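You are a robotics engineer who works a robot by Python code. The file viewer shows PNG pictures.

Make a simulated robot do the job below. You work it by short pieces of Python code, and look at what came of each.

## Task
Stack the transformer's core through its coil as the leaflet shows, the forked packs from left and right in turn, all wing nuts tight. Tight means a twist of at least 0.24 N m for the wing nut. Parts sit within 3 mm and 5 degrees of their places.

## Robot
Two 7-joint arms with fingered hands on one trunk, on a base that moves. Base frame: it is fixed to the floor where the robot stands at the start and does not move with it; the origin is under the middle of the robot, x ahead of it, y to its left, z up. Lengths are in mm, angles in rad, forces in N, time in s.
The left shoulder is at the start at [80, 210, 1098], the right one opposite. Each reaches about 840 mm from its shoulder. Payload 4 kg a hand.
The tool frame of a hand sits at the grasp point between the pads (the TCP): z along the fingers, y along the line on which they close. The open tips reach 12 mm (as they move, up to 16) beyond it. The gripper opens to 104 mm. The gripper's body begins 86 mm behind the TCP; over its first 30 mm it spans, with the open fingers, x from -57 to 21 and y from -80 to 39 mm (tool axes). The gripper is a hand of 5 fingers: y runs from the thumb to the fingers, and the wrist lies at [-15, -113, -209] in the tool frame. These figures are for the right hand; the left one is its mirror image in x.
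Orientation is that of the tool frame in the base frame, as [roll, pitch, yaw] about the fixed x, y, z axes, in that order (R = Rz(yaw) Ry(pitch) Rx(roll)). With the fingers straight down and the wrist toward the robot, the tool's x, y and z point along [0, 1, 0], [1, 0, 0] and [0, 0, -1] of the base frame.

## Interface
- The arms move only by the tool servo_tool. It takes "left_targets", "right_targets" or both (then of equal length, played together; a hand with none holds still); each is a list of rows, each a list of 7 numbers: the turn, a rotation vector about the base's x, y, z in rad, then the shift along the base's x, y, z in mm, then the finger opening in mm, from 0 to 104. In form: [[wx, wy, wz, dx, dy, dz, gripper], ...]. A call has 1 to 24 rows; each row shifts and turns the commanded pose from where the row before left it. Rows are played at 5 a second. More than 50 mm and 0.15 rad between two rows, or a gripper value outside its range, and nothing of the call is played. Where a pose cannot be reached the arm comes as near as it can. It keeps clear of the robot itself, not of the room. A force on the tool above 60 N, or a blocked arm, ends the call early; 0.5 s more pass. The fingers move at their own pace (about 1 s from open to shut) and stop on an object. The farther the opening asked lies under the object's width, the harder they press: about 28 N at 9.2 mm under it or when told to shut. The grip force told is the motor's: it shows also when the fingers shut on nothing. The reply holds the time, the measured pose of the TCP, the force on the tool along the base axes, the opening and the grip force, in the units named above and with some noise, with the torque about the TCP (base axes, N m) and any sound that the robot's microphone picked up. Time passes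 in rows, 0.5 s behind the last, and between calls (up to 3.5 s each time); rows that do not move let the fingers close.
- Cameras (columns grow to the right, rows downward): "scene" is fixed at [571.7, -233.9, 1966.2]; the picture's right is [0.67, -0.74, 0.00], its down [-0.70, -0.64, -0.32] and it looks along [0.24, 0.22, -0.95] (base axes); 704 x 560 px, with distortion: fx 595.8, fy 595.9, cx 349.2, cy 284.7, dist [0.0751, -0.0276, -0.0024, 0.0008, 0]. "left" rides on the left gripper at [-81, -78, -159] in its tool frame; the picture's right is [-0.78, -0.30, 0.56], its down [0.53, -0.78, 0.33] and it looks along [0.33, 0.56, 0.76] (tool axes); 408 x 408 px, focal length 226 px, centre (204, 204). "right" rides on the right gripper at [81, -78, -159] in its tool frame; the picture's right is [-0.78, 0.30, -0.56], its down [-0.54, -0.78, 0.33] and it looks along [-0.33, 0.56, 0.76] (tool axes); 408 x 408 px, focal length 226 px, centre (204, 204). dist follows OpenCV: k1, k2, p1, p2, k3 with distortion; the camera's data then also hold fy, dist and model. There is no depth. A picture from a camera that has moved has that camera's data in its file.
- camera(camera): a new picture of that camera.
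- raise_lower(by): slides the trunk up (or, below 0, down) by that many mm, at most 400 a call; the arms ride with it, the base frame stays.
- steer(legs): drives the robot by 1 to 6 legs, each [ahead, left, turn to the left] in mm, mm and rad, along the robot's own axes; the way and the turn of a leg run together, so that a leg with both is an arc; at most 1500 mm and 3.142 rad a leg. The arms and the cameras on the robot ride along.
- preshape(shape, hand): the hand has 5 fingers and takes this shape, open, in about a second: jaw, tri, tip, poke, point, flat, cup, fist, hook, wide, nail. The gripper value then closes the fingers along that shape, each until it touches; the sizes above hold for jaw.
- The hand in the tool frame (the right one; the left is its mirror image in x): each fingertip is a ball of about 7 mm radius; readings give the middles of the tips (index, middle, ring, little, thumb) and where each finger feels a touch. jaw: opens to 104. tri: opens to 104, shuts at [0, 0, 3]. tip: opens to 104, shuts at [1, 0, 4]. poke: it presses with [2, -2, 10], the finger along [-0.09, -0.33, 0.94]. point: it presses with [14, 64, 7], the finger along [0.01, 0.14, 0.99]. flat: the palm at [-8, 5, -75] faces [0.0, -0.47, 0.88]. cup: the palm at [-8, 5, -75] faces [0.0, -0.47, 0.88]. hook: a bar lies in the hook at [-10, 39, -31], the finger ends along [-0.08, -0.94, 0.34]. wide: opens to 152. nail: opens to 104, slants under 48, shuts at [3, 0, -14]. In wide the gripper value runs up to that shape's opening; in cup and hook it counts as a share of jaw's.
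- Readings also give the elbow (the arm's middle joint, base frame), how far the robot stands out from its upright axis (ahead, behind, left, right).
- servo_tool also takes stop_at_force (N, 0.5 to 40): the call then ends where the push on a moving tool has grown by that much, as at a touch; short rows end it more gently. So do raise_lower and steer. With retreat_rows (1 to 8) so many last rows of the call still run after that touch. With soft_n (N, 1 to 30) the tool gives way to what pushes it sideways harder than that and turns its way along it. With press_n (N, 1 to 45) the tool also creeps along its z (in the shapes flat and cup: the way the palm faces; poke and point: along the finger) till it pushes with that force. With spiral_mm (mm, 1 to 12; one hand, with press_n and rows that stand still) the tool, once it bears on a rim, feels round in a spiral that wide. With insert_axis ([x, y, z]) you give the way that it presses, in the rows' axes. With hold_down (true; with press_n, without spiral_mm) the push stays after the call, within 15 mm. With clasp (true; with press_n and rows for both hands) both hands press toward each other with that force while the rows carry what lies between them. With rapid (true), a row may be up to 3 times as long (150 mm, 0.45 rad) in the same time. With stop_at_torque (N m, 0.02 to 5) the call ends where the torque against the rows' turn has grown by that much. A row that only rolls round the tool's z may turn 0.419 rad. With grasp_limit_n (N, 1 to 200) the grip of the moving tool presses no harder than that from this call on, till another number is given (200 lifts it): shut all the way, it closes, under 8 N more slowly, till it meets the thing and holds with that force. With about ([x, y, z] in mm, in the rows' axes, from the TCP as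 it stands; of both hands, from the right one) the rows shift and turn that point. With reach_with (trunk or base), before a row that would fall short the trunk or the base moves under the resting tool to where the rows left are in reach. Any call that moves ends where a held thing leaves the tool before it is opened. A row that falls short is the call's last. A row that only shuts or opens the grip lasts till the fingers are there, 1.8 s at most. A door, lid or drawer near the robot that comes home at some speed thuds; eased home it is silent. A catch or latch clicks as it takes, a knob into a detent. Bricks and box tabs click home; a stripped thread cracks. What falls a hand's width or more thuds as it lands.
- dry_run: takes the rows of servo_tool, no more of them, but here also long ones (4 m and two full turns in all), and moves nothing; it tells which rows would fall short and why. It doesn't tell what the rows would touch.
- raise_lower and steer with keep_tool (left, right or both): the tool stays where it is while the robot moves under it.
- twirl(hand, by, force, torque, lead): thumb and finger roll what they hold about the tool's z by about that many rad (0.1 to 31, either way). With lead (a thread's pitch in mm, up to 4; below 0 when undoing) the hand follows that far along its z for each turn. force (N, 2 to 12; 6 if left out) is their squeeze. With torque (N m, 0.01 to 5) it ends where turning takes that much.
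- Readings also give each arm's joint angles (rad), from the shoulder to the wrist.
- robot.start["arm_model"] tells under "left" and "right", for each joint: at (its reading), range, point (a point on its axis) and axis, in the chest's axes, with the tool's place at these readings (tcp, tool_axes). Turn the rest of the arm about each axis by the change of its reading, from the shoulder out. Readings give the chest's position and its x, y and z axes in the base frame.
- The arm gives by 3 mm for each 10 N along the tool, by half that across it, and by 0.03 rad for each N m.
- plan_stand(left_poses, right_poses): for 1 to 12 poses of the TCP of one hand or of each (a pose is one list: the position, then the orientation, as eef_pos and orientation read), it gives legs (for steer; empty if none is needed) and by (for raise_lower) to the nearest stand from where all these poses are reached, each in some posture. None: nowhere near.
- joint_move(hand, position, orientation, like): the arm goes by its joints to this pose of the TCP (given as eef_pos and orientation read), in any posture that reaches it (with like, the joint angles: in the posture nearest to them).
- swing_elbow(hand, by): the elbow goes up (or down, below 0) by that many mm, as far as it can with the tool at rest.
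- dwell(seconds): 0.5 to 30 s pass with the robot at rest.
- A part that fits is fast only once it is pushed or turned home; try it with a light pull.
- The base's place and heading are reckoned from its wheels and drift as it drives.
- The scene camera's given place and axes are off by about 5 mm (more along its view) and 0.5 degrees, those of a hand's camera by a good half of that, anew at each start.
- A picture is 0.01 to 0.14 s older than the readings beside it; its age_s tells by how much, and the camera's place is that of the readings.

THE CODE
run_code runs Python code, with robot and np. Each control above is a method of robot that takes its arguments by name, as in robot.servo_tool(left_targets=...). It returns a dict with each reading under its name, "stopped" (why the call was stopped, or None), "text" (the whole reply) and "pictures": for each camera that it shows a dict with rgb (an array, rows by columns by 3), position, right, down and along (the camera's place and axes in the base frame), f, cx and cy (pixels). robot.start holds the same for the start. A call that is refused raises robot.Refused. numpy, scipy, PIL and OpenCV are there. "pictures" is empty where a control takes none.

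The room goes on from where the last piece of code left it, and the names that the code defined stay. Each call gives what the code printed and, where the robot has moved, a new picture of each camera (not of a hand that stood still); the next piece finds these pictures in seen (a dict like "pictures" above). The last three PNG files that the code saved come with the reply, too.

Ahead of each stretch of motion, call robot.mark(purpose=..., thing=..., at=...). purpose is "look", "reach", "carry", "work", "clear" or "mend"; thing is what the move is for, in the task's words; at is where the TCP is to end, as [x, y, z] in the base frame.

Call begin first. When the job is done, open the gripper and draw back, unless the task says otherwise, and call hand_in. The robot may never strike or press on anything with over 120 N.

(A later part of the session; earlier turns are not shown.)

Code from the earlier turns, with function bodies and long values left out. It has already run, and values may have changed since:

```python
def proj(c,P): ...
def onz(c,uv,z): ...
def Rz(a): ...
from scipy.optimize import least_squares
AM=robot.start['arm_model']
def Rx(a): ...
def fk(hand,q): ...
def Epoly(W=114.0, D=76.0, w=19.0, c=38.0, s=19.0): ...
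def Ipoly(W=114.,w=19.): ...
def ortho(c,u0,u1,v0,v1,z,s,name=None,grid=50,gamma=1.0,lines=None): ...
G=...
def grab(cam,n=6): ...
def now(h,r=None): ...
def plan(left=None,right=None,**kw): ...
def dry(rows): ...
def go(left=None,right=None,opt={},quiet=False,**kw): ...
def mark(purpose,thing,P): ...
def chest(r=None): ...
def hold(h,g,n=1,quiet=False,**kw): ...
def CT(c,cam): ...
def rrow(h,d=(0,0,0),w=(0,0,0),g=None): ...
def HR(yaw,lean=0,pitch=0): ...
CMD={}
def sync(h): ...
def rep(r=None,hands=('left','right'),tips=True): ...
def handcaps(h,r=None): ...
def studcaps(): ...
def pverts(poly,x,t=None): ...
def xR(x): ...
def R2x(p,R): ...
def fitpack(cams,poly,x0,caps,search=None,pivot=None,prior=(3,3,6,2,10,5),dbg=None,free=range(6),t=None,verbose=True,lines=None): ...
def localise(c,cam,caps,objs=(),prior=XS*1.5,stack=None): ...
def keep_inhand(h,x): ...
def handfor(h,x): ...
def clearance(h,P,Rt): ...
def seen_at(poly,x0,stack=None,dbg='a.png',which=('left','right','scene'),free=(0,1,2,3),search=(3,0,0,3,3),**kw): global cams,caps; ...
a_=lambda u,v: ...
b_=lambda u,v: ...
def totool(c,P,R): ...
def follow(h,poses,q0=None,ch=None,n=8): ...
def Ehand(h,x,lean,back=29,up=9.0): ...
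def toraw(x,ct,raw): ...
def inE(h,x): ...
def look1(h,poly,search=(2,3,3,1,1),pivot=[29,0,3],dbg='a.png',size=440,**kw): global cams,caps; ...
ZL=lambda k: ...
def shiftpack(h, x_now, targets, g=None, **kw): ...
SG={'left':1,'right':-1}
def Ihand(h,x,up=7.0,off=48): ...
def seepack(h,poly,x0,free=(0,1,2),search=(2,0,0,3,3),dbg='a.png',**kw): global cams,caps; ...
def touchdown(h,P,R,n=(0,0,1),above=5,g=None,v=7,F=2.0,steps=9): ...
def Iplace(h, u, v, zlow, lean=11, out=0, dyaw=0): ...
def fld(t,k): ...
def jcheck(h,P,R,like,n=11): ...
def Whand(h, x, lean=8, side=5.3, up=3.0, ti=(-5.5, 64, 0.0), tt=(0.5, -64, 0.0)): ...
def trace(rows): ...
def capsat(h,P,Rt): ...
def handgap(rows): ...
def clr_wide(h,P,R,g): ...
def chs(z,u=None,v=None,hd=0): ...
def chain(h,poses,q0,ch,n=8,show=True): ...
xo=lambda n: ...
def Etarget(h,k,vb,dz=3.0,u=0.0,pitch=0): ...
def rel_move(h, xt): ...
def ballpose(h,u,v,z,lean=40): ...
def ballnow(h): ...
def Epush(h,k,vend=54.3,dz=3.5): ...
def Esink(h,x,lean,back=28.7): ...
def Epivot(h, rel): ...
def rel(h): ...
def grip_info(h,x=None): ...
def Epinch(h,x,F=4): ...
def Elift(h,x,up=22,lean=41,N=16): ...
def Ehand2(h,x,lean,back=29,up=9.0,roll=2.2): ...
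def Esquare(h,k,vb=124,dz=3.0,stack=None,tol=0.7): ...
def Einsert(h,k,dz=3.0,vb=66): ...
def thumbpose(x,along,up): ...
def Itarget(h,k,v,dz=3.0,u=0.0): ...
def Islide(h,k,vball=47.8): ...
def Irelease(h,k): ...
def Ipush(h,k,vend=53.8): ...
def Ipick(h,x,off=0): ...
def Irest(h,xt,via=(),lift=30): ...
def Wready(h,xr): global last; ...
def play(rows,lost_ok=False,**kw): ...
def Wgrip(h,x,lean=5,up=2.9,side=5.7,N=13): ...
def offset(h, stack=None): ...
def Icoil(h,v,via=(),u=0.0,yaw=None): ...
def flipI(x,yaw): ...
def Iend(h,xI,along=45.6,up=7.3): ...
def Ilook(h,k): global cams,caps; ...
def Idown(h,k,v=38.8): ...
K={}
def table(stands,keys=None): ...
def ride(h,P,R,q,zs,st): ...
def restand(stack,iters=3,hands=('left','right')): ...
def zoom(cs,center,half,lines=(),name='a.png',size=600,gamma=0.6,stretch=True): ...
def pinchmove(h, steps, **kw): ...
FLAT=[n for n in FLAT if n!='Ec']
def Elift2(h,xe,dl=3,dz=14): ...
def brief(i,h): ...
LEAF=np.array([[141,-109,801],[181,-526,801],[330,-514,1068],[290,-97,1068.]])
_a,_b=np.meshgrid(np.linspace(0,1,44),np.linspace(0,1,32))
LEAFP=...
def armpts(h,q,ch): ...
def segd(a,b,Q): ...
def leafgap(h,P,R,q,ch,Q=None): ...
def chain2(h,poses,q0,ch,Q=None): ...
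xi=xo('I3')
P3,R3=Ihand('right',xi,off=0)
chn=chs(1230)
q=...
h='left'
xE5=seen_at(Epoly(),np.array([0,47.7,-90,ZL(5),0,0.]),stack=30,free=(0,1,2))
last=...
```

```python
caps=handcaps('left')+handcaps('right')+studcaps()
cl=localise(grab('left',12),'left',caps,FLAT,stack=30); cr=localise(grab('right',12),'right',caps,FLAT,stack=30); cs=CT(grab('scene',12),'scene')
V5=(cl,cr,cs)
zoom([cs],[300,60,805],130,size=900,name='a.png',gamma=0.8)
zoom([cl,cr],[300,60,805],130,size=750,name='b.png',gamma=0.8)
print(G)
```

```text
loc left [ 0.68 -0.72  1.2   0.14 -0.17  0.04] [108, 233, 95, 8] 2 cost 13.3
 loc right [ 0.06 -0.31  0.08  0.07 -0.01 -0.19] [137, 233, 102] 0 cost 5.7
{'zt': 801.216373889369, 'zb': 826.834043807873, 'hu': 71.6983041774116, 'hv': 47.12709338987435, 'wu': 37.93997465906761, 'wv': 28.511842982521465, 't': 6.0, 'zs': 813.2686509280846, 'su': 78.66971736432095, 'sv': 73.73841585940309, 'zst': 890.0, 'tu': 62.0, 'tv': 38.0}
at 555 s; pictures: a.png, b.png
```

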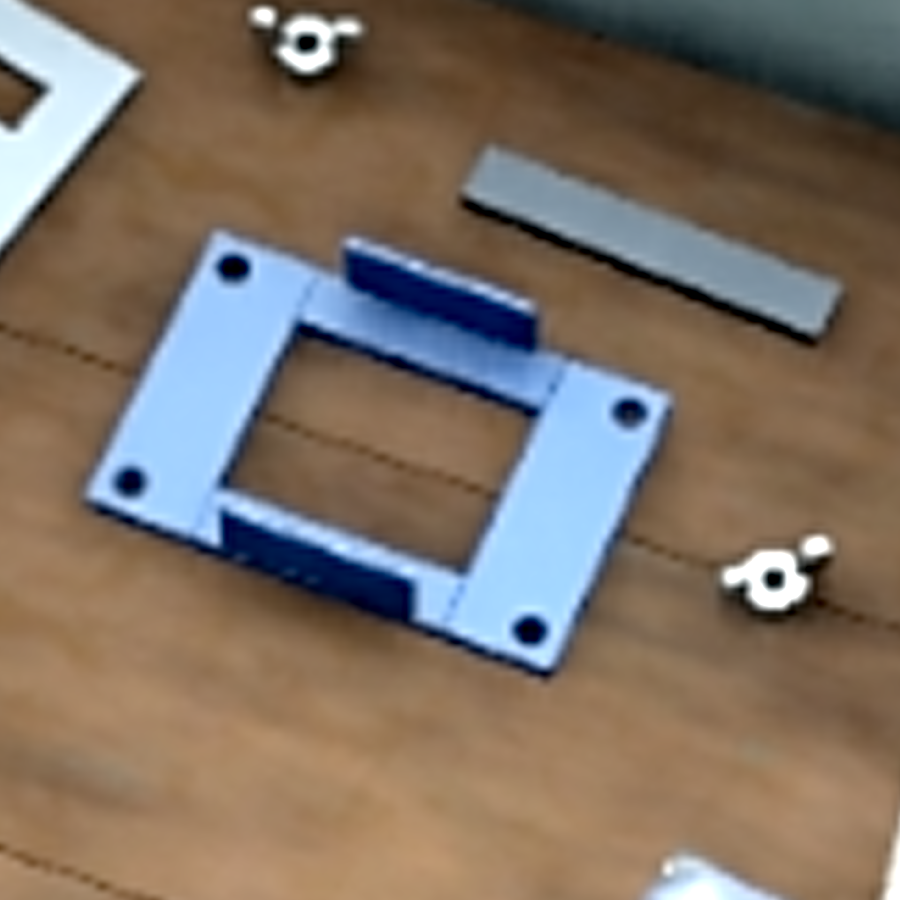

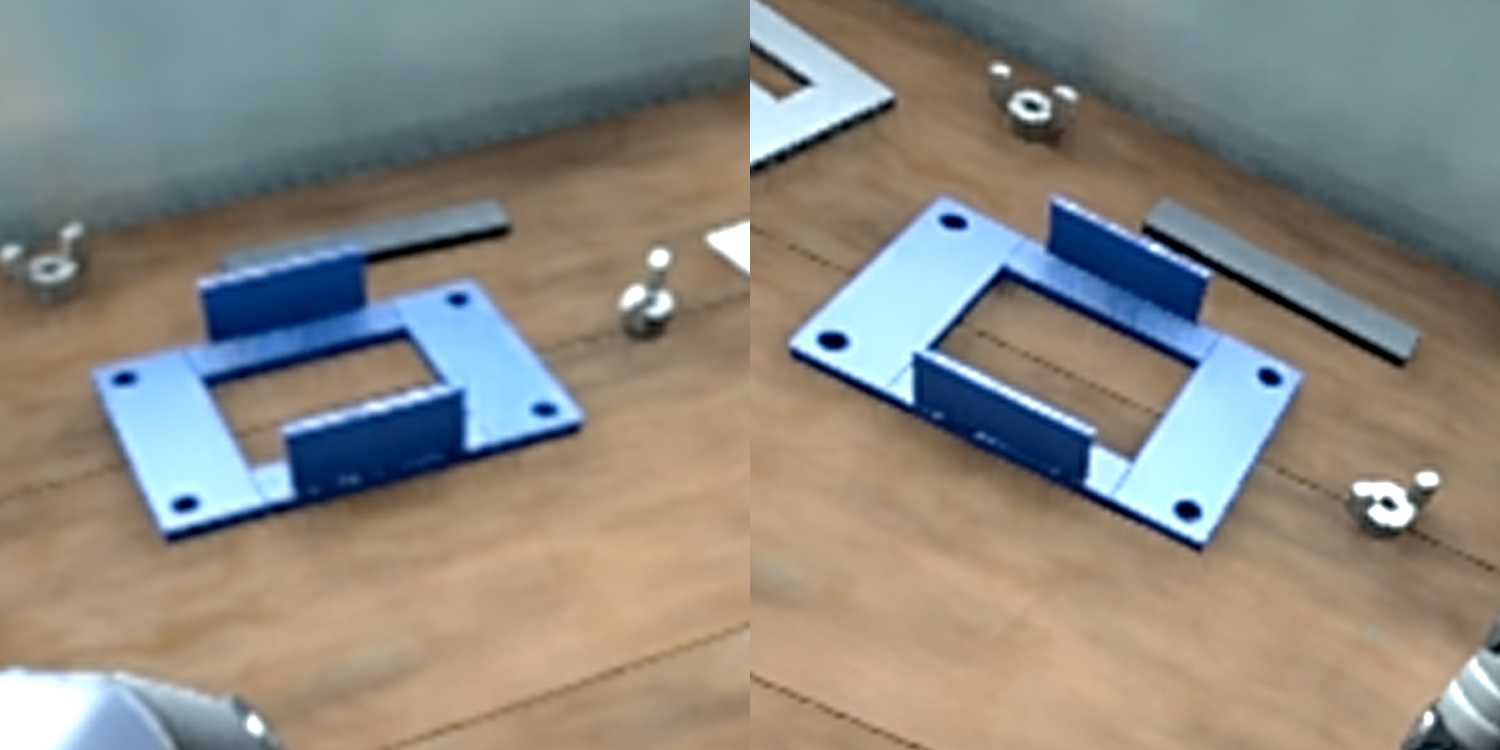

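```python
def unzoom(c,center,half,size,xy):
    p=proj(c,np.array(center,float)); r=half*c['f']/((np.array(center)-c['position'])@c['along']); s=size/(2*r); return np.array(xy)/s+p-r
def tri3(cs,ps):
    def res(P): return np.concatenate([(proj(c,P)-p) for c,p in zip(cs,ps)])
    s=least_squares(res,onz(cs[0],ps[0],810)); return s.x,float(np.abs(s.fun).max())
FE={'cFL':((215,232),(90,368),(192,195)),'cFR':((672,396),(472,278),(555,372)),'cNR':((552,668),(582,420),(452,541)),'cNL':((88,496),(165,535),(38,345)),
'hFL':((233,267),(124,377),(203,221)),'hFR':((629,411),(457,299),(519,377)),'hNR':((530,630),(544,410),(437,511)),'hNL':((130,481),(185,503),(82,341)),
'tFL':((345,240),(198,283),(302,198)),'tFR':((537,305),(365,247),(462,275)),'tNL':((222,502),(283,430),(165,348)),'tNR':((415,572),(463,388),(343,432)),
'n1':((306,42),(52,268),(281,104)),'n1a':((264,16),(10,252),(249,70)),'n1b':((350,27),(74,230),(316,93)),'n2':((773,580),(647,298),(637,503)),'n2b':((818,546),(659,257),(677,480))}
TF={}
for k,(a,b,c_) in FE.items():
    ps=[unzoom(cs,[300,60,805],130,900,a),unzoom(cl,[300,60,805],130,750,b),unzoom(cr,[300,60,805],130,750,c_)]
    TF[k],e=tri3([cs,cl,cr],ps); print(k,TF[k].round(1),round(e,2))
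```

```text
cFL [341.  148.7 808.4] 0.2
cFR [337.    5.5 808.5] 0.09
cNR [244.    9.  806.3] 0.38
cNL [248.  151.7 805.8] 0.32
hFL [332.1 139.6 807.6] 0.13
hFR [328.4  15.9 807.2] 0.19
hNR [252.8  18.2 807.1] 0.14
hNL [256.2 141.7 807.8] 0.25
tFL [338.8 106.8 829.3] 0.23
tFR [338.1  47.  828.9] 0.52
tNL [248.4 109.2 828.4] 0.31
tNR [247.2  50.9 827.7] 0.33
n1 [407.  145.6 811.9] 0.35
n1a [405.1 158.2 820.9] 0.2
n1b [410.5 133.3 820.9] 0.23
n2 [288.9 -41.  812.9] 0.35
n2b [298.9 -50.4 820.8] 0.37
at 555 s; pictures: none, as the robot has not moved
```

```python
h='right'
def Ihand2(h,x,Rrel,up=7.0,off=0,side=0):
    RI=xR(x); R=RI@Rrel; P=RI@[side,-SG[h]*off,up]+[x[0],x[1],x[3]]
    return P-R@np.array([-2.4*SG[h],-0.5,-14.5]),R
Rrel=HR(0,4,2); xi=xo('I3')
P,R=Ihand2(h,xi,Rrel,side=1.5); mark('reach','straight pack',P)
rows=plan(right=[(np.array([230,15,900.]),HR(-2,8,1),28),(P+[-12,0,60],R,27),(P+[0,0,20],R,27)],vmax=36,rnd=30); dry(rows)
play(rows)
x=seepack(h,Ipoly(),xi,search=(2,0,0,3,3),free=(0,1,2,3)); print(inE(h,x))
```

```text
13 rows; dry: every row is in reach
right fingertips at the last pose, as now bent (base frame): [[1205.0, 231.0, 827.0], [1185.0, 210.0, 860.0], [1187.0, 194.0, 868.0], [1190.0, 182.0, 874.0], [1162.0, 217.0, 830.0]]
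  track err right [-2.   1.7 -1. ] [-0.14  0.33 -0.03]
right T [382.6  29.2 812.6] rpy [ 3.8  2.3 -3.6] F [ 0.4  0.4 -0.5] M [-0.01  0.01  0.03] w 28.1 gf 0.0 q [-0.13  0.96 -0.26  0.52  0.04 -0.87  0.43] elb [ -15.  -79. 1037.]
    tips [1.9, 20.9, -13.4] [1.7, -22.3, -14.6] mean F 
  t 557.7 chest z 1228.9 []
fit [386.98  27.11  -3.69 798.54   0.     0.  ] n [64] rms 0.16 sd [0.6 0.2 0.2 1.6]
  diff [ 3.8 -1.9  0.  -2.7  0.   0. ]
[[16.9, 2.8, 26.7], [-26.2, 2.5, 29.6]]
at 558 s; pictures: scene, right, a.png
```

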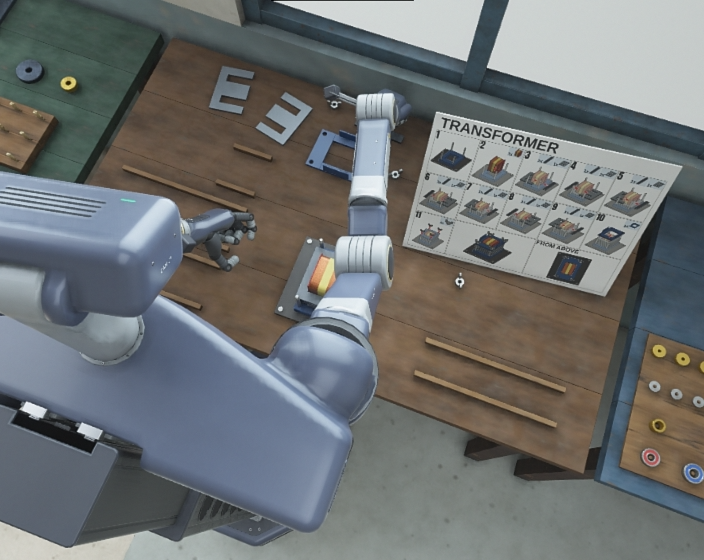

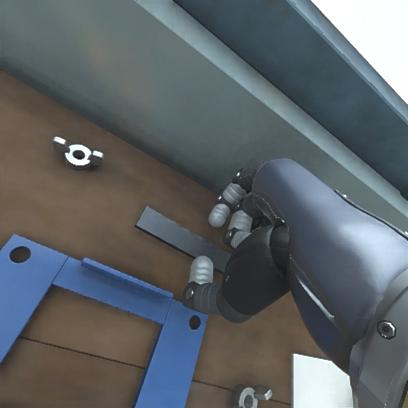

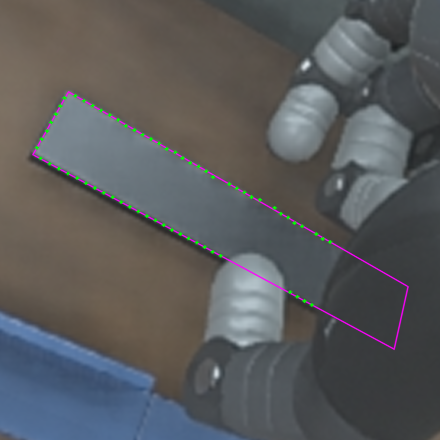

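```python
c=CT(grab('right',10),'right'); cI3=c
ortho(c,300,480,-20,220,801,4,'b.png',grid=20,gamma=0.6)
x=seepack(h,Ipoly(),np.r_[x[:3],800.6,0,0],search=(1,0,0,2,2),free=(0,1,2)); print(inE(h,x))
P,R=Ihand2(h,x,Rrel,side=1.0); cp_=capsat(h,P,R); print(P,(cp_[:,0]+cp_[:,3]).max())
```

```text
fit [386.17  27.34  -3.69 800.6    0.     0.  ] n [62] rms 0.16 sd [0.1 0.2 0.2]
  diff [-0.8  0.2  0.   0.   0.   0. ]
[[17.7, 2.7, 24.6], [-25.4, 2.3, 27.6]]
[387.07458125  25.89458212 792.95930998] 448.7450138917832
at 558 s; pictures: b.png, a.png
```

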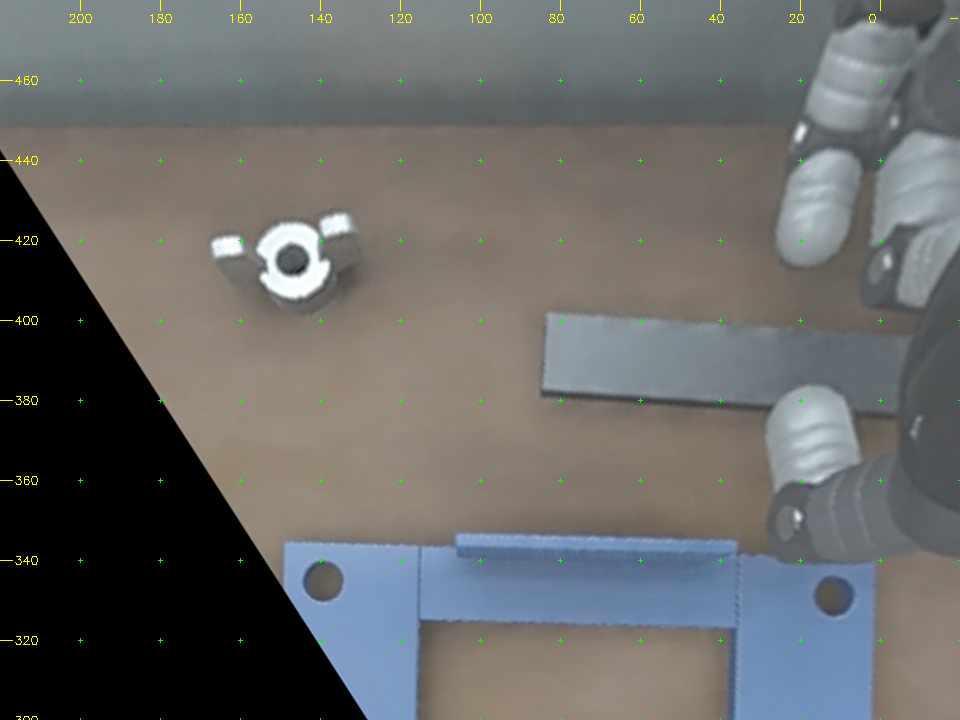

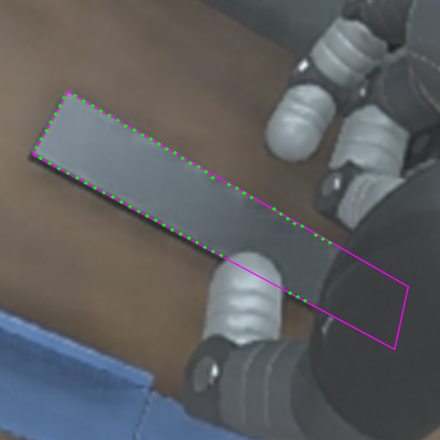

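```python
def Ipick2(h,x,Rrel,side=0,g=27):
    P,R=Ihand2(h,x,Rrel,side=side); off=(CMD[h][0]-now(h)[0])*0.5
    go(**{h:[(P+off*[1,1,0]+[0,0,10],R,g),(P+off*[1,1,0]+[0,0,5.5],R,g)]},vmax=8,rnd=3,quiet=True,opt=dict(stop_at_force=3)); assert not last['stopped'],last['stopped']
    x=seepack(h,Ipoly(),x,search=(1,0,0,2,2)); t=np.array(inE(h,x)); print(t.tolist()); d=np.clip(xR(x)@[side-t[:,0].mean(),0,0],-2,2)*0.7
    play({h:[rrow(h,(d[0],d[1],-1.2))]+[rrow(h,(0,0,-1.3))]*8},stop_at_force=2.0,quiet=True)
    play({h:[rrow(h)]*2},press_n=3,insert_axis=[0,0,-1],quiet=True); print('down',now(h)[0].round(1)); grip_info(h,x)
    t=np.array(inE(h,x))
    if t[:,2].max()>10.5: print('too high'); return None
    hold(h,0,n=1,press_n=3,insert_axis=[0,0,-1],grasp_limit_n=6,quiet=True); grip_info(h,x); keep_inhand(h,x); return x
x=Ipick2(h,x,Rrel,side=0.8); rep(hands=[h])
```

```text
fit [386.21  27.33  -3.67 800.6    0.     0.  ] n [61] rms 0.17 sd [0.1 0.2 0.2]
  diff [ 0. -0.  0.  0.  0.  0.]
[[21.0, -2.9, 10.4], [-22.1, -3.2, 13.4]]
down [387.7  24.5 792.3]
tips [[22.7, -2.2, 5.1], [-20.1, -2.0, 7.2]] touch [[21.6, -0.1, -1.8], None, None, None, None]
tips [[14.6, -0.9, 6.3], [-15.4, -2.4, 8.2]] touch [[9.7, -2.7, 2.0], None, None, None, [-10.8, -4.3, 3.8]]
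right T [387.6  24.2 793.8] rpy [ 3.8  2.3 -3.6] F [-1.3  0.2  3.2] M [ 0.06 -0.02  0.05] w 15.6 gf 6.4 q [-0.14  0.99 -0.26  0.39  0.04 -0.78  0.42] elb [  -8.  -74. 1042.]
    tips [3.0, 12.5, -13.4] [1.6, -17.6, -14.2] mean F 
  t 563.7 chest z 1227.8 ['right_touch: [[0.9, 7.8, -9.1], -, -, -, [-0.6, -12.8, -10.2]]']
at 564 s; pictures: scene, right, a.png
```

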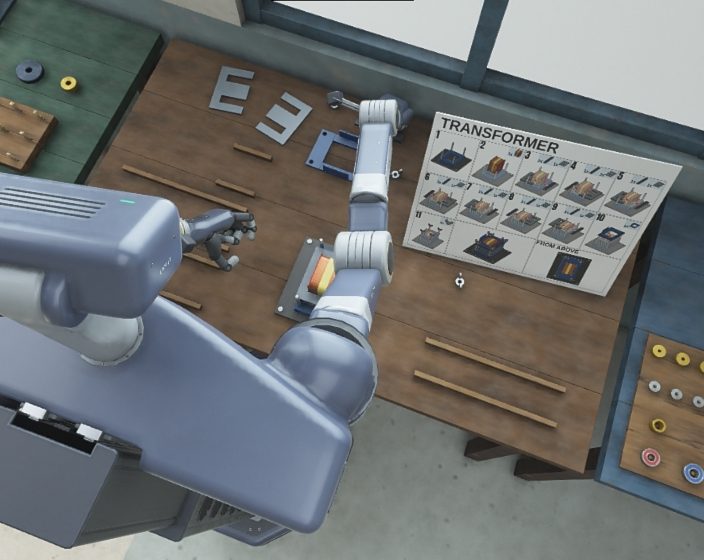

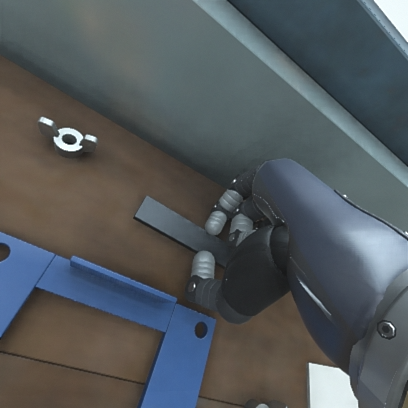

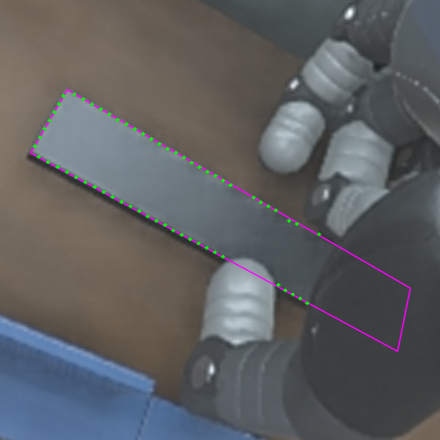

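```python
FLAT=[n for n in FLAT if n!='I3']; mark('carry','straight pack',[0,13,880])
play({h:[rrow(h,(0,0,3),g=0),rrow(h,(0,0,6),g=0),rrow(h,(0,0,8),g=0)]},grasp_limit_n=12,quiet=True); rep(hands=[h])
x=look1(h,Ipoly(),search=(3,3,3,1,1),pivot=[0,0,3],prior=(1.5,1.5,4,1,5,3)); grip_info(h)
```

```text
right T [387.6  23.5 807.7] rpy [ 3.8  2.3 -3.6] F [ 0.1  0.4 -0.4] M [ 0.01 -0.    0.01] w 11.2 gf 12.0 q [-0.13  0.98 -0.26  0.47  0.04 -0.84  0.41] elb [ -12.  -76. 1038.]
    tips [3.0, 12.0, -13.3] [3.1, -16.9, -14.4] mean F 
  t 565.0 chest z 1228.4 ['right_touch: [[0.2, 7.4, -7.7], -, -, -, [0.0, -11.8, -6.3]]']
fit [386.22  26.7   -4.22 814.54  -7.73   2.95] n [55] rms 0.19 sd [0.4 0.2 1.1 0.8 2.6 1.3]
  was [386.3  26.7  -3.7 814.5  -0.    0. ]
tips [[13.8, -1.7, 6.7], [-15.1, -2.1, 7.4]] touch [[9.3, -3.4, 0.6], None, None, None, [-9.9, -3.5, -1.1]]
at 565 s; pictures: scene, right, a.png
```

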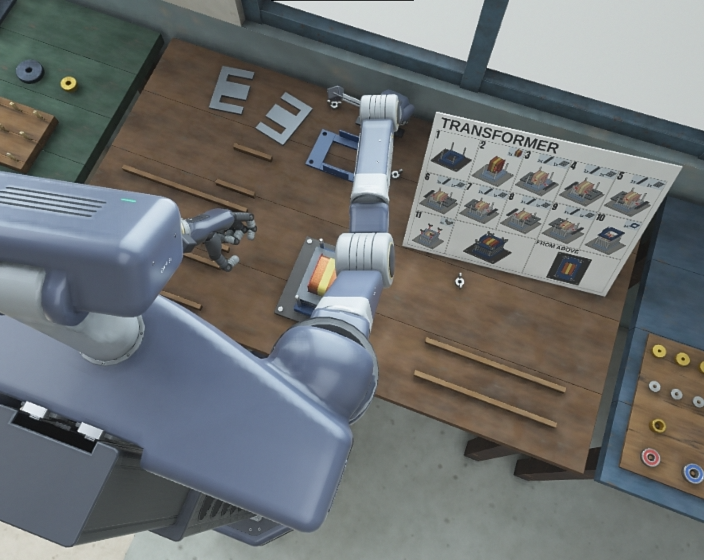

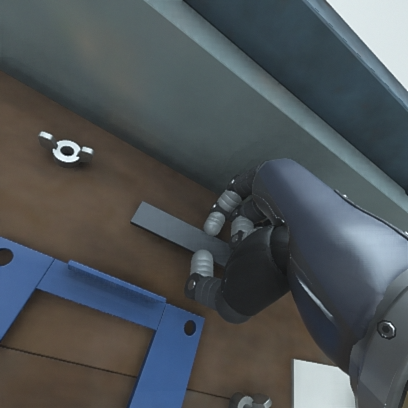

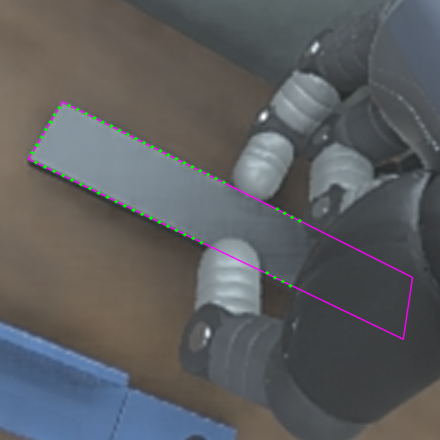

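```python
x[4]=-6.5; x[5]=1.5; keep_inhand(h,x)
last=robot.raise_lower(by=52); sync('left'); sync('right'); print(last['stopped'],last[h+'_gripper_width'],last['chest position']); assert not last['stopped']
P1,R1=CMD[h]; STK=30
Pt,Rt_=handfor(h,np.array([0,13,90,887.8,0,0.]))
via=[(np.array([270,22,878.]),Rz(np.radians(20))@R1),(np.array([130,16,912.]),Rz(np.radians(-15))@Rt_)]
chain2(h,[(P1,R1)]+via+[(Pt+[0,0,20],Rt_),(Pt,Rt_),(np.array([-46,13,893.]),HR(90)),(np.array([-43,40,852.]),HR(90,-7))],last[h+'_joint angles'],chest())
rows=plan(right=[(p,R,0) for p,R in via]+[(Pt+[0,0,20],Rt_,0),(Pt,Rt_,0),(np.array([-46,13,893.]),HR(90),0),(np.array([-43,40,852.]),HR(90,-7),0)]); print(handgap(rows)); dry(rows)
```

```text
None 11.2 [495.0, 36.6, 1279.0]
[388.  23. 859.] [-0.13  0.96 -0.27  0.51  0.04 -0.87  0.43] err 0 mg 0.48 elb [  -8.  -82. 1086.] wr [ 281.    1. 1072.] leaf (97, 50)
[270.  22. 878.] [ 0.03  0.55 -0.31  1.25  0.22 -1.17  0.01] err 0 mg 0.83 elb [-100. -117. 1009.] wr [ 177.  -35. 1090.] leaf (126, 48)
[130.  16. 912.] [ 0.24  0.49 -0.35  1.44  0.83 -1.74 -0.96] err 0 mg 0.26 elb [-122. -144. 1001.] wr [ 153. -104. 1117.] leaf (143, 81)
[  2.  15. 901.] [ 0.33  0.17 -0.41  1.8   0.77 -1.95 -1.14] err 0 mg 0.05 elb [-214. -126.  976.] wr [  56.  -95. 1105.] leaf (223, 172)
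[  2.  15. 881.] [ 0.34  0.14 -0.41  1.76  0.74 -1.91 -1.2 ] err 0 mg 0.1 elb [-223. -123.  975.] wr [  56.  -95. 1085.] leaf (213, 163)
[-46.  13. 893.] [ 0.38 -0.16 -0.37  2.07  0.61 -1.86 -1.38] err 0 mg 0.15 elb [-307.  -90.  983.] wr [ -31. -100. 1102.] leaf (297, 223)
[-43.  40. 852.] [ 0.34 -0.31 -0.4   2.02  0.52 -1.58 -1.53] err 0 mg 0.43 elb [-347.  -80.  996.] wr [ -54.  -73. 1061.] leaf (298, 217)
[235. 205. 174. 160. 156. 157. 163. 172. 176. 161. 143. 123. 100.  88.  93.  99.  99.  86.  79.]
19 rows; dry: every row is in reach
right fingertips at the last pose, as now bent (base frame): [[772.0, 88.0, 866.0], [784.0, 77.0, 912.0], [799.0, 80.0, 921.0], [810.0, 83.0, 928.0], [784.0, 61.0, 867.0]]
at 566 s; pictures: scene, right, left
```

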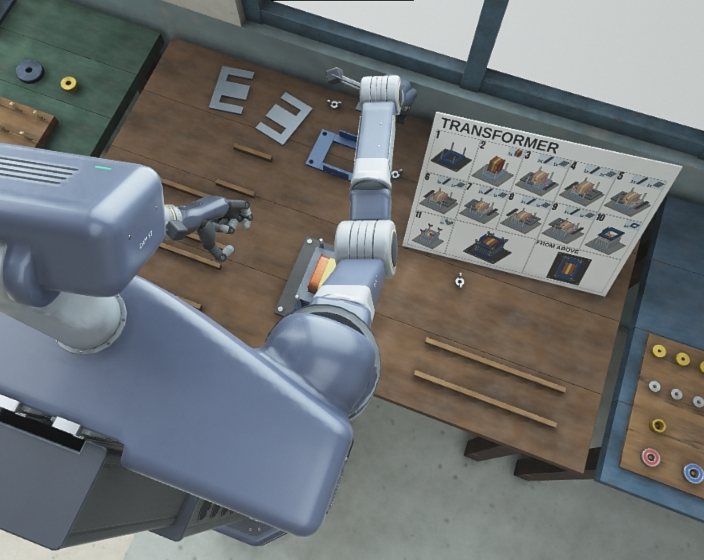

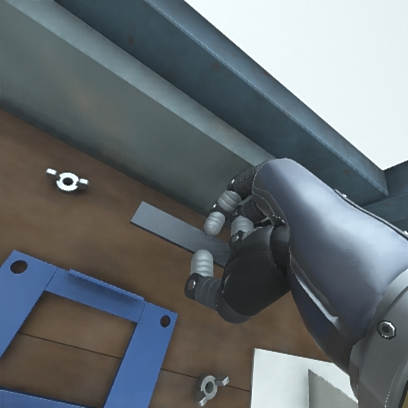

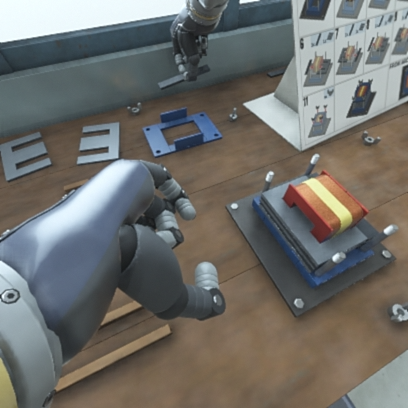

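```python
caps=handcaps('left')+handcaps('right')+studcaps(); cl7=localise(grab('left',16),'left',caps,FLAT,stack=30); cr7=CT(grab('right',10),'right')
xr=Icoil(h,13,via=via,yaw=90.); print(xr); rep(hands=[h])
xT=seen_at(Ipoly(),xr,stack=30,free=(0,1,2,3),search=(2,0,0,3,3),dbg='b.png')
```

```text
loc left [ 0.36 -1.52  0.42 -0.07 -0.13  0.12] [184, 194, 8] 3 cost 10.6
 loc left [ 0.37 -1.25  0.4  -0.08 -0.14  0.09] [184, 193, 8] 3 cost 11.3
 loc right [-0.11  0.3   0.3  -0.04  0.08 -0.24] [64] 2 cost 4.8
fit [  1.75  13.03  92.29 894.66  -1.6    1.11] n [18, 47, 37] rms 0.33 sd [0.4 0.3 0.7 0.6 1.4 1. ]
  was [ -0.4  13.8  89.9 893.6   0.2  -0.4]
stopped in row 6 (right hand): the force on the tool changed by as much as was asked; the commanded pose now lies on the row's line, as far along as the tool got [  1.7  12.6  90.6 892.4  -1.4   1.2]
Traceback (most recent call last):
  File "code246", line 3, in <module>
    xr=Icoil(h,13,via=via,yaw=90.); print(xr); rep(hands=[h])
  File "code169", line 8, in Icoil
    xr=from_inhand(h); assert xr[3]<890.5
                              ^^^^^^^^^^^
AssertionError
at 572 s; pictures: scene, right, a.png
```

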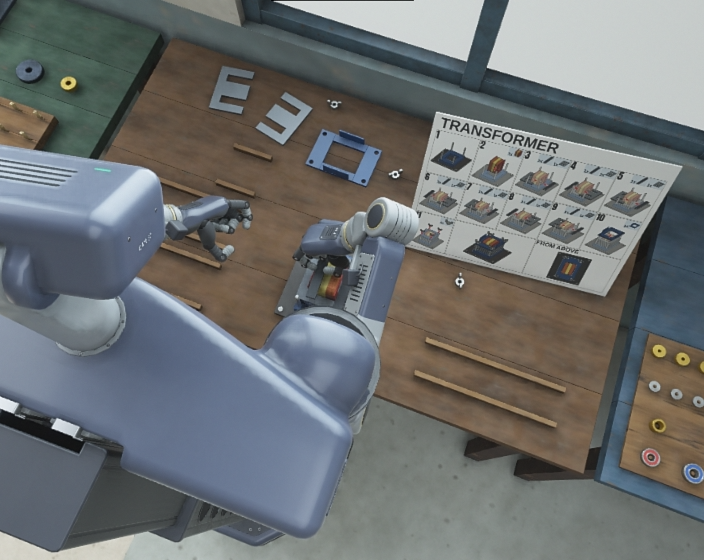

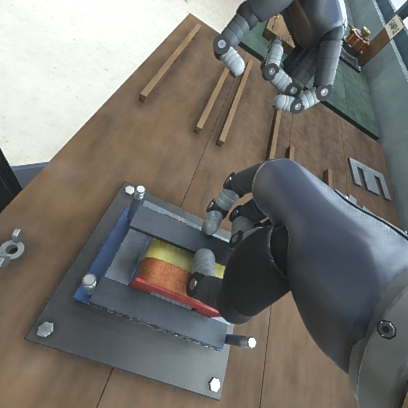

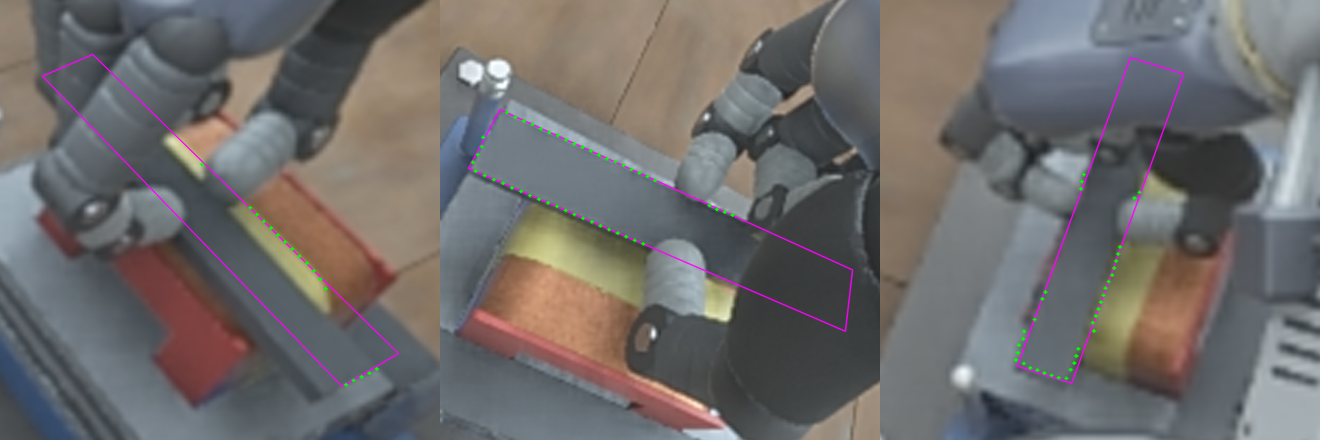

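```python
rep(hands=[h])
xT=seen_at(Ipoly(),np.array([1,14,90.5,887.8,0,0]),stack=30,free=(0,1,2,3,4,5),search=(2,1.5,1.5,3,3),dbg='b.png'); grip_info(h,xT)
```

```text
right T [  1.9  15.3 884.2] rpy [10.7  0.5 88.9] F [ 1.1  0.8 -0.2] M [ 0.03  0.02 -0.01] w 10.6 gf 11.3 q [ 0.32  0.13 -0.37  1.75  0.74 -1.9  -1.2 ] elb [-226. -119.  975.]
    tips [4.6, 11.9, -13.0] [2.2, -16.0, -14.2] mean F 
  t 572.3 chest z 1279.9 ['right_touch: [[1.5, 7.7, -7.0], -, -, -, [2.2, -10.9, -6.4]]', "stopped in row 6 (right hand): the force on the tool changed by as much as was asked; the commanded pose now lies on the row's line, as far along as the tool got"]
 loc left [ 0.38 -1.59  0.48 -0.07 -0.13  0.13] [184, 193, 8] 3 cost 11.2
 loc right [-0.18 -0.21  1.13  0.   -0.04 -0.26] [97] 2 cost 7.0
fit [ -0.12  14.84  92.52 887.98   0.65   0.94] n [47, 51, 33] rms 0.33 sd [0.2 0.2 0.3 0.3 0.5 1. ]
tips [[12.3, -0.5, 10.0], [-15.7, -1.3, 10.5]] touch [[8.0, -2.3, 3.5], None, None, None, [-10.5, -0.3, 2.8]]
at 572 s; pictures: b.png
```

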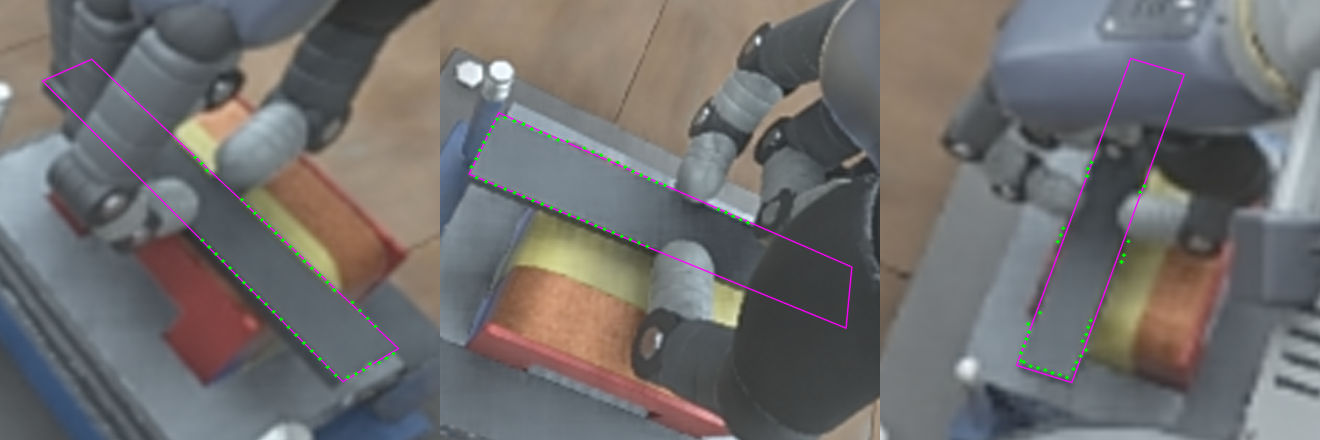

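```python
xT[3]=887.8; xT[4:]=0
P,R=Ihand(h,xT,up=4.4,off=48.5); mark('reach','straight pack',P)
hold(h,28,quiet=True,lost_ok=True); P0,R0=CMD[h]
go(right=[(P0+[-4,0,7],R0,28),(P+[0,0,12],R,27)],vmax=14,rnd=5,opt=dict(lost_ok=True))
x1=seen_at(Ipoly(),xT,stack=30,free=(0,1,2,3),search=(2,0,0,2,2),dbg='b.png')
o,c1=offset(h,30); print(o.round(1)); y=x1.copy(); y[[0,1,3]]-=o; print(inE(h,y))
```

```text
track err right [-0.7  0.1  0. ] [-0.09 -0.12 -0.33]
right T [-46.9  13.4 889.7] rpy [-0.1  0.1 92.2] F [-0.6 -0.5 -0.2] M [ 0.05 -0.01 -0.05] w 28.4 gf 0.1 q [ 0.35 -0.14 -0.33  2.03  0.63 -1.86 -1.43] elb [-307.  -88.  982.]
    tips [2.0, 21.8, -14.5] [2.4, -22.1, -15.5] mean F 
  t 576.1 chest z 1279.9 []
 loc left [ 1.51 -0.71 -0.02 -0.04 -0.26  0.12] [188, 197, 8] 3 cost 12.9
 loc right [ 0.94  0.76  0.93  0.21 -0.24 -0.1 ] [34] 3 cost 6.6
fit [  0.14  14.63  92.03 887.27   0.     0.  ] n [46, 27, 12] rms 0.23 sd [0.3 0.2 0.4 0.4]
 loc right [ 0.94  0.76  0.92  0.21 -0.24 -0.11] [34] 3 cost 6.6
[1.7 1.2 1.5]
[[23.4, 47.4, 18.4], [-20.5, 47.7, 19.5]]
at 576 s; pictures: scene, right, b.png
```

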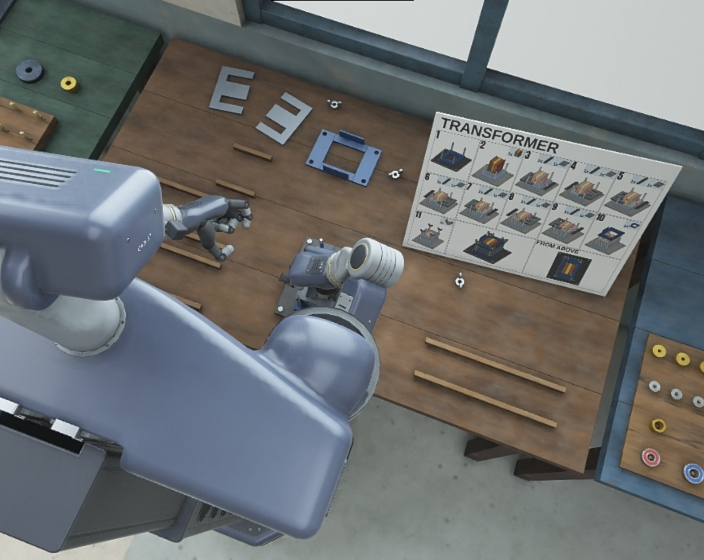

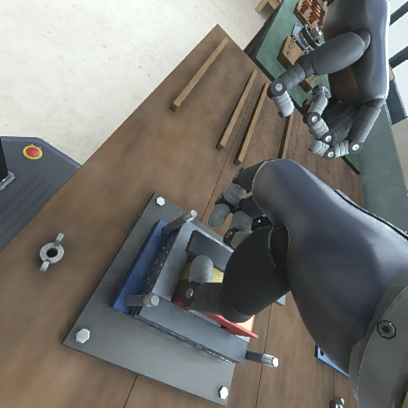

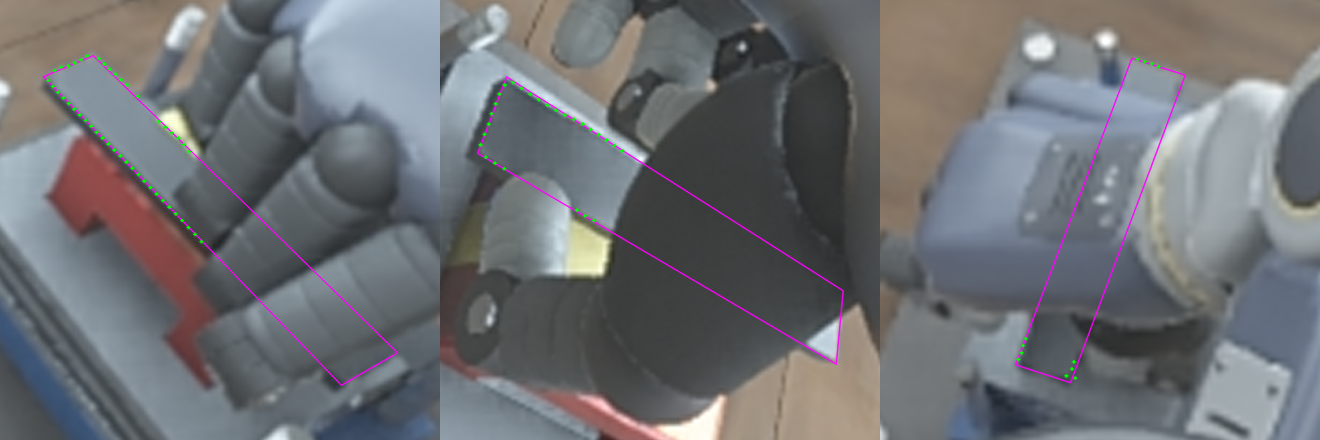

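```python
xq=x1.copy(); xq[3]=887.8; xq[[0,1,3]]-=[1.1,1.0,0.8]
t=np.array(inE(h,xq)); d=xR(xq)@[-t[:,0].mean(),48.3-t[:,1].mean(),4.1-t[:,2].mean()]; print(d)
P0,R0=CMD[h]; off=(P0-now(h)[0])*0.5
go(right=[(P0-off+d*[1,1,0.4],R0,27),(P0-off+d,R0,27)],vmax=5,rnd=2,quiet=True,opt=dict(stop_at_force=2.5)); print(last['stopped'],last.get('right_touch'),inE(h,xq))
assert not last['stopped']
t=np.array(inE(h,xq)); d=np.clip(xR(xq)@[-t[:,0].mean(),48.3-t[:,1].mean(),4.1-t[:,2].mean()],-1.5,1.5)*0.6
play({h:[rrow(h,d,g=24),rrow(h,g=0)]},grasp_limit_n=6,quiet=True); rep(hands=[h]); grip_info(h,xq)
keep_inhand(h,xq); x=Ilook(h,6)
```

```text
[ -0.10556601  -1.2545341  -13.6       ]
None None [[22.8, 48.9, 2.7], [-21.1, 49.1, 3.7]]
right T [-45.6  12.2 875.8] rpy [-0.1  0.1 92.2] F [-0.4 -0.2  1.1] M [ 0.02 -0.02 -0.02] w 15.0 gf 5.9 q [ 0.35 -0.16 -0.32  2.    0.62 -1.83 -1.48] elb [-311.  -89.  981.]
    tips [3.2, 13.1, -14.6] [3.2, -16.1, -14.8] mean F 
  t 579.1 chest z 1279.9 ['right_touch: [[2.8, 8.7, -14.1], -, -, -, [3.4, -10.0, -15.4]]']
tips [[13.3, 47.9, 3.4], [-15.9, 47.8, 3.6]] touch [[8.9, 47.5, 2.9], None, None, None, [-9.8, 48.0, 4.2]]
 loc left [ 1.47 -0.84  0.07 -0.03 -0.26  0.15] [190, 197, 8] 3 cost 12.0
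 loc right [ 1.14  0.    0.53  0.04 -0.21 -0.12] [34] 3 cost 4.1
fit [ -0.58  14.55  93.3  888.76  -0.19   1.97] n [36, 20, 20] rms 0.27 sd [0.4 0.4 0.4 0.4 0.5 1.7]
  was [ -1.   13.6  92.  887.    0.    0. ]
tips [[13.4, 48.0, 2.2], [-15.8, 48.6, 1.5]] touch [[9.0, 47.7, 1.6], None, None, None, [-9.7, 48.6, 2.3]]
u -58.1 56.9 |v| 1.8 27.5 z 888.2
at 579 s; pictures: scene, right, a.png
```

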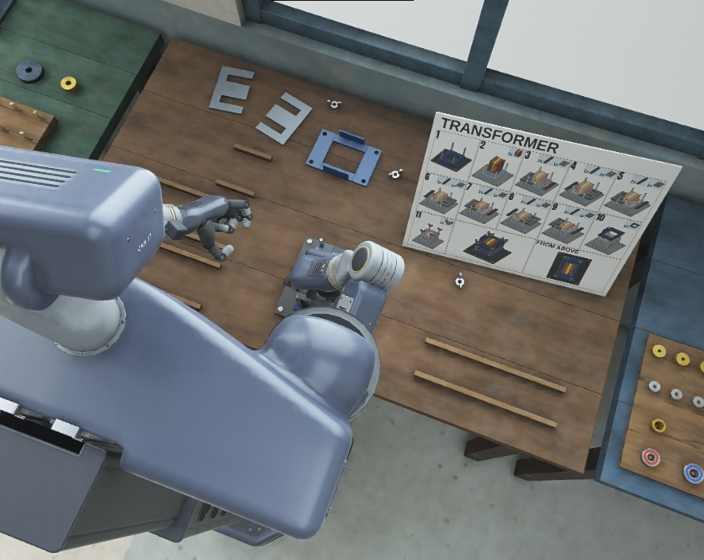

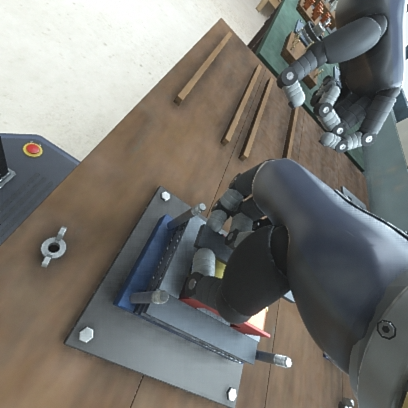

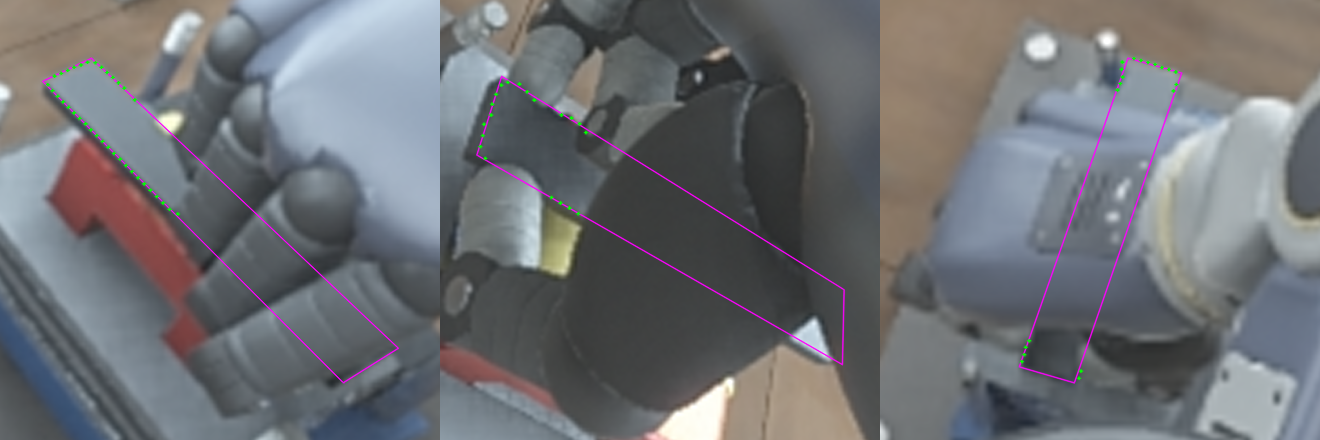

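```python
x[3]=888.0; x[5]=0; keep_inhand(h,x)
play({h:[rrow(h,g=0)]*2},grasp_limit_n=18,quiet=True)
mark('carry','straight pack',[-45,39,852])
pinchmove(h,[(0,0,16,0,3.5)],vmax=4); x=Ilook(h,6)
```

```text
track err right [-1.5 -0.1  0.2] [ 0.19 -0.06  0.03]
right T [-46.5  12.  892.5] rpy [-3.7  0.  92.3] F [0.  0.3 0. ] M [-0.01  0.04  0.01] w 12.1 gf 18.0 q [ 0.35 -0.18 -0.31  2.07  0.62 -1.83 -1.48] elb [-319.  -86.  987.]
    tips [13.5, 11.0, -13.9] [1.2, -13.7, -15.9] mean F 
  t 581.8 chest z 1279.9 ['right_touch: [[12.2, 8.7, -13.9], -, -, -, [4.3, -9.7, -15.7]]']
 loc left [ 1.47 -0.88  0.06 -0.03 -0.26  0.16] [190, 197, 8] 3 cost 12.0
 loc right [ 1.4   0.05  0.34  0.05 -0.24 -0.11] [35] 3 cost 4.5
fit [ -4.21  17.02  96.53 903.67   4.56  -7.65] n [14, 4, 18] rms 0.42 sd [0.5 0.5 0.6 0.6 0.6 2.5]
  was [ -2.3  14.4  93.4 907.5  -3.7   0. ]
tips [[12.1, 55.9, -4.2], [-12.9, 46.2, 2.7]] touch [[9.7, 54.8, -3.7], None, None, None, [-8.8, 48.8, 1.6]]
u -61.7 53.8 |v| 0.1 33.4 z 897.9
at 582 s; pictures: scene, right, a.png
```

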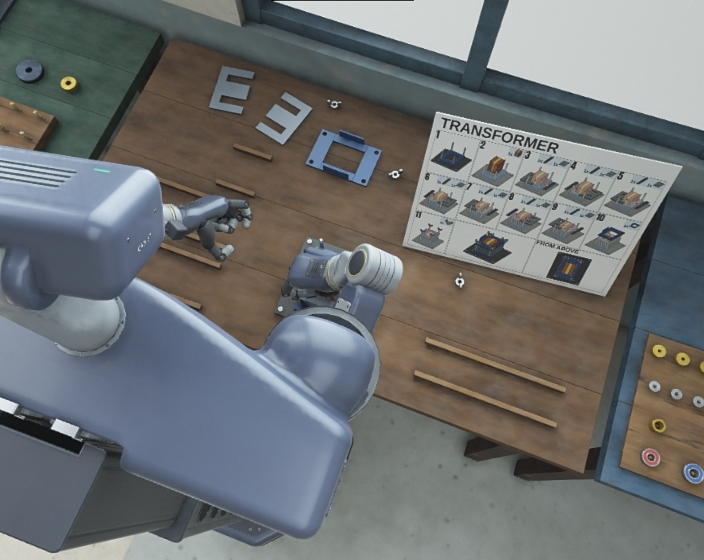

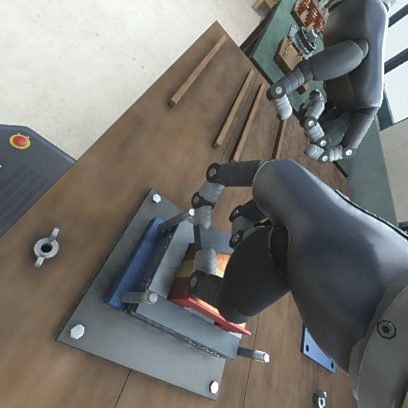

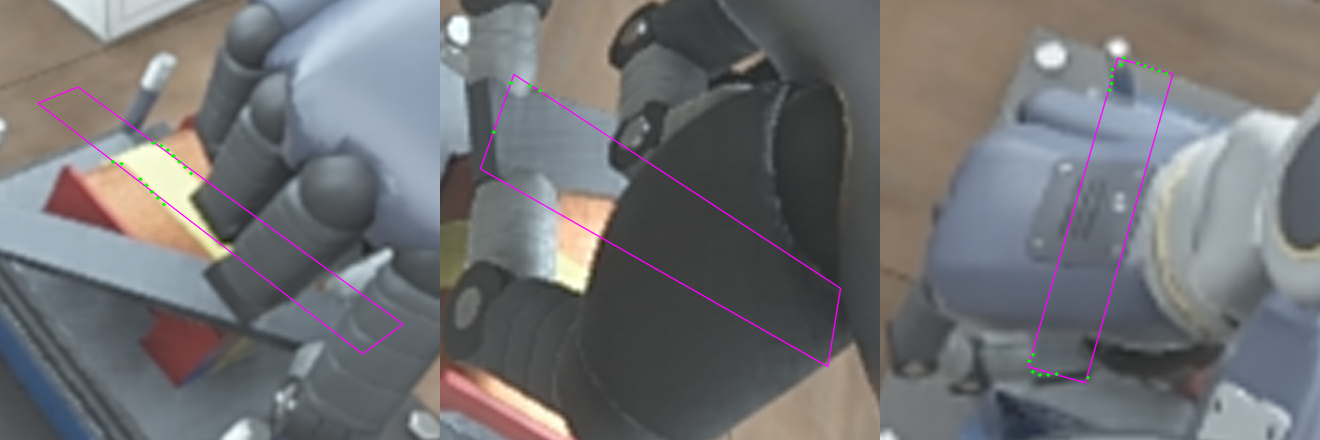

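```python
P,R=now(h); T=[P+R@np.array(t) for t in last['right_touch'] if t is not None]; pm=np.mean(T,0); print(np.round(T,1))
caps=handcaps('left')+handcaps('right')+studcaps(); cams=[localise(grab(c,8),c,caps,FLAT,stack=STK) for c in('left','right','scene')]
cS=[((a[0],a[1]*0.8),(b[0],b[1]*0.8)) for a,b in caps]
R_=Rz(np.radians(116))@Rx(np.radians(7)); x0=R2x(pm-R_@[0,50,3],R_)
x=fitpack(cams,Ipoly(),x0,cS,search=(8,6,3,2,1),pivot=[0,50,3],dbg='a.png',prior=(3,3,8,3,10,6)); grip_info(h,x)
zoom(cams[:2],[0,35,890],90,lines=[(np.vstack(pverts(Ipoly(),x,6)[:2]),(255,0,255))],size=750,name='b.png')
```

```text
[[-59.9  20.2 905.6]
 [-51.4   2.2 907.9]]
 loc left [ 1.47 -0.86  0.06 -0.03 -0.26  0.15] [190, 197, 8] 3 cost 11.8
 loc right [ 1.41  0.05  0.34  0.05 -0.24 -0.1 ] [35] 3 cost 4.6
fit [-12.67  38.49 124.08 894.46  11.23   1.45] n [52, 9, 9] rms 0.22 sd [0.5 0.6 0.8 1.  0.8 1.4]
tips [[13.7, 50.5, 1.6], [-13.8, 53.6, 3.1]] touch [[11.0, 50.6, 1.6], None, None, None, [-8.7, 54.0, 2.8]]
at 582 s; pictures: a.png, b.png
```

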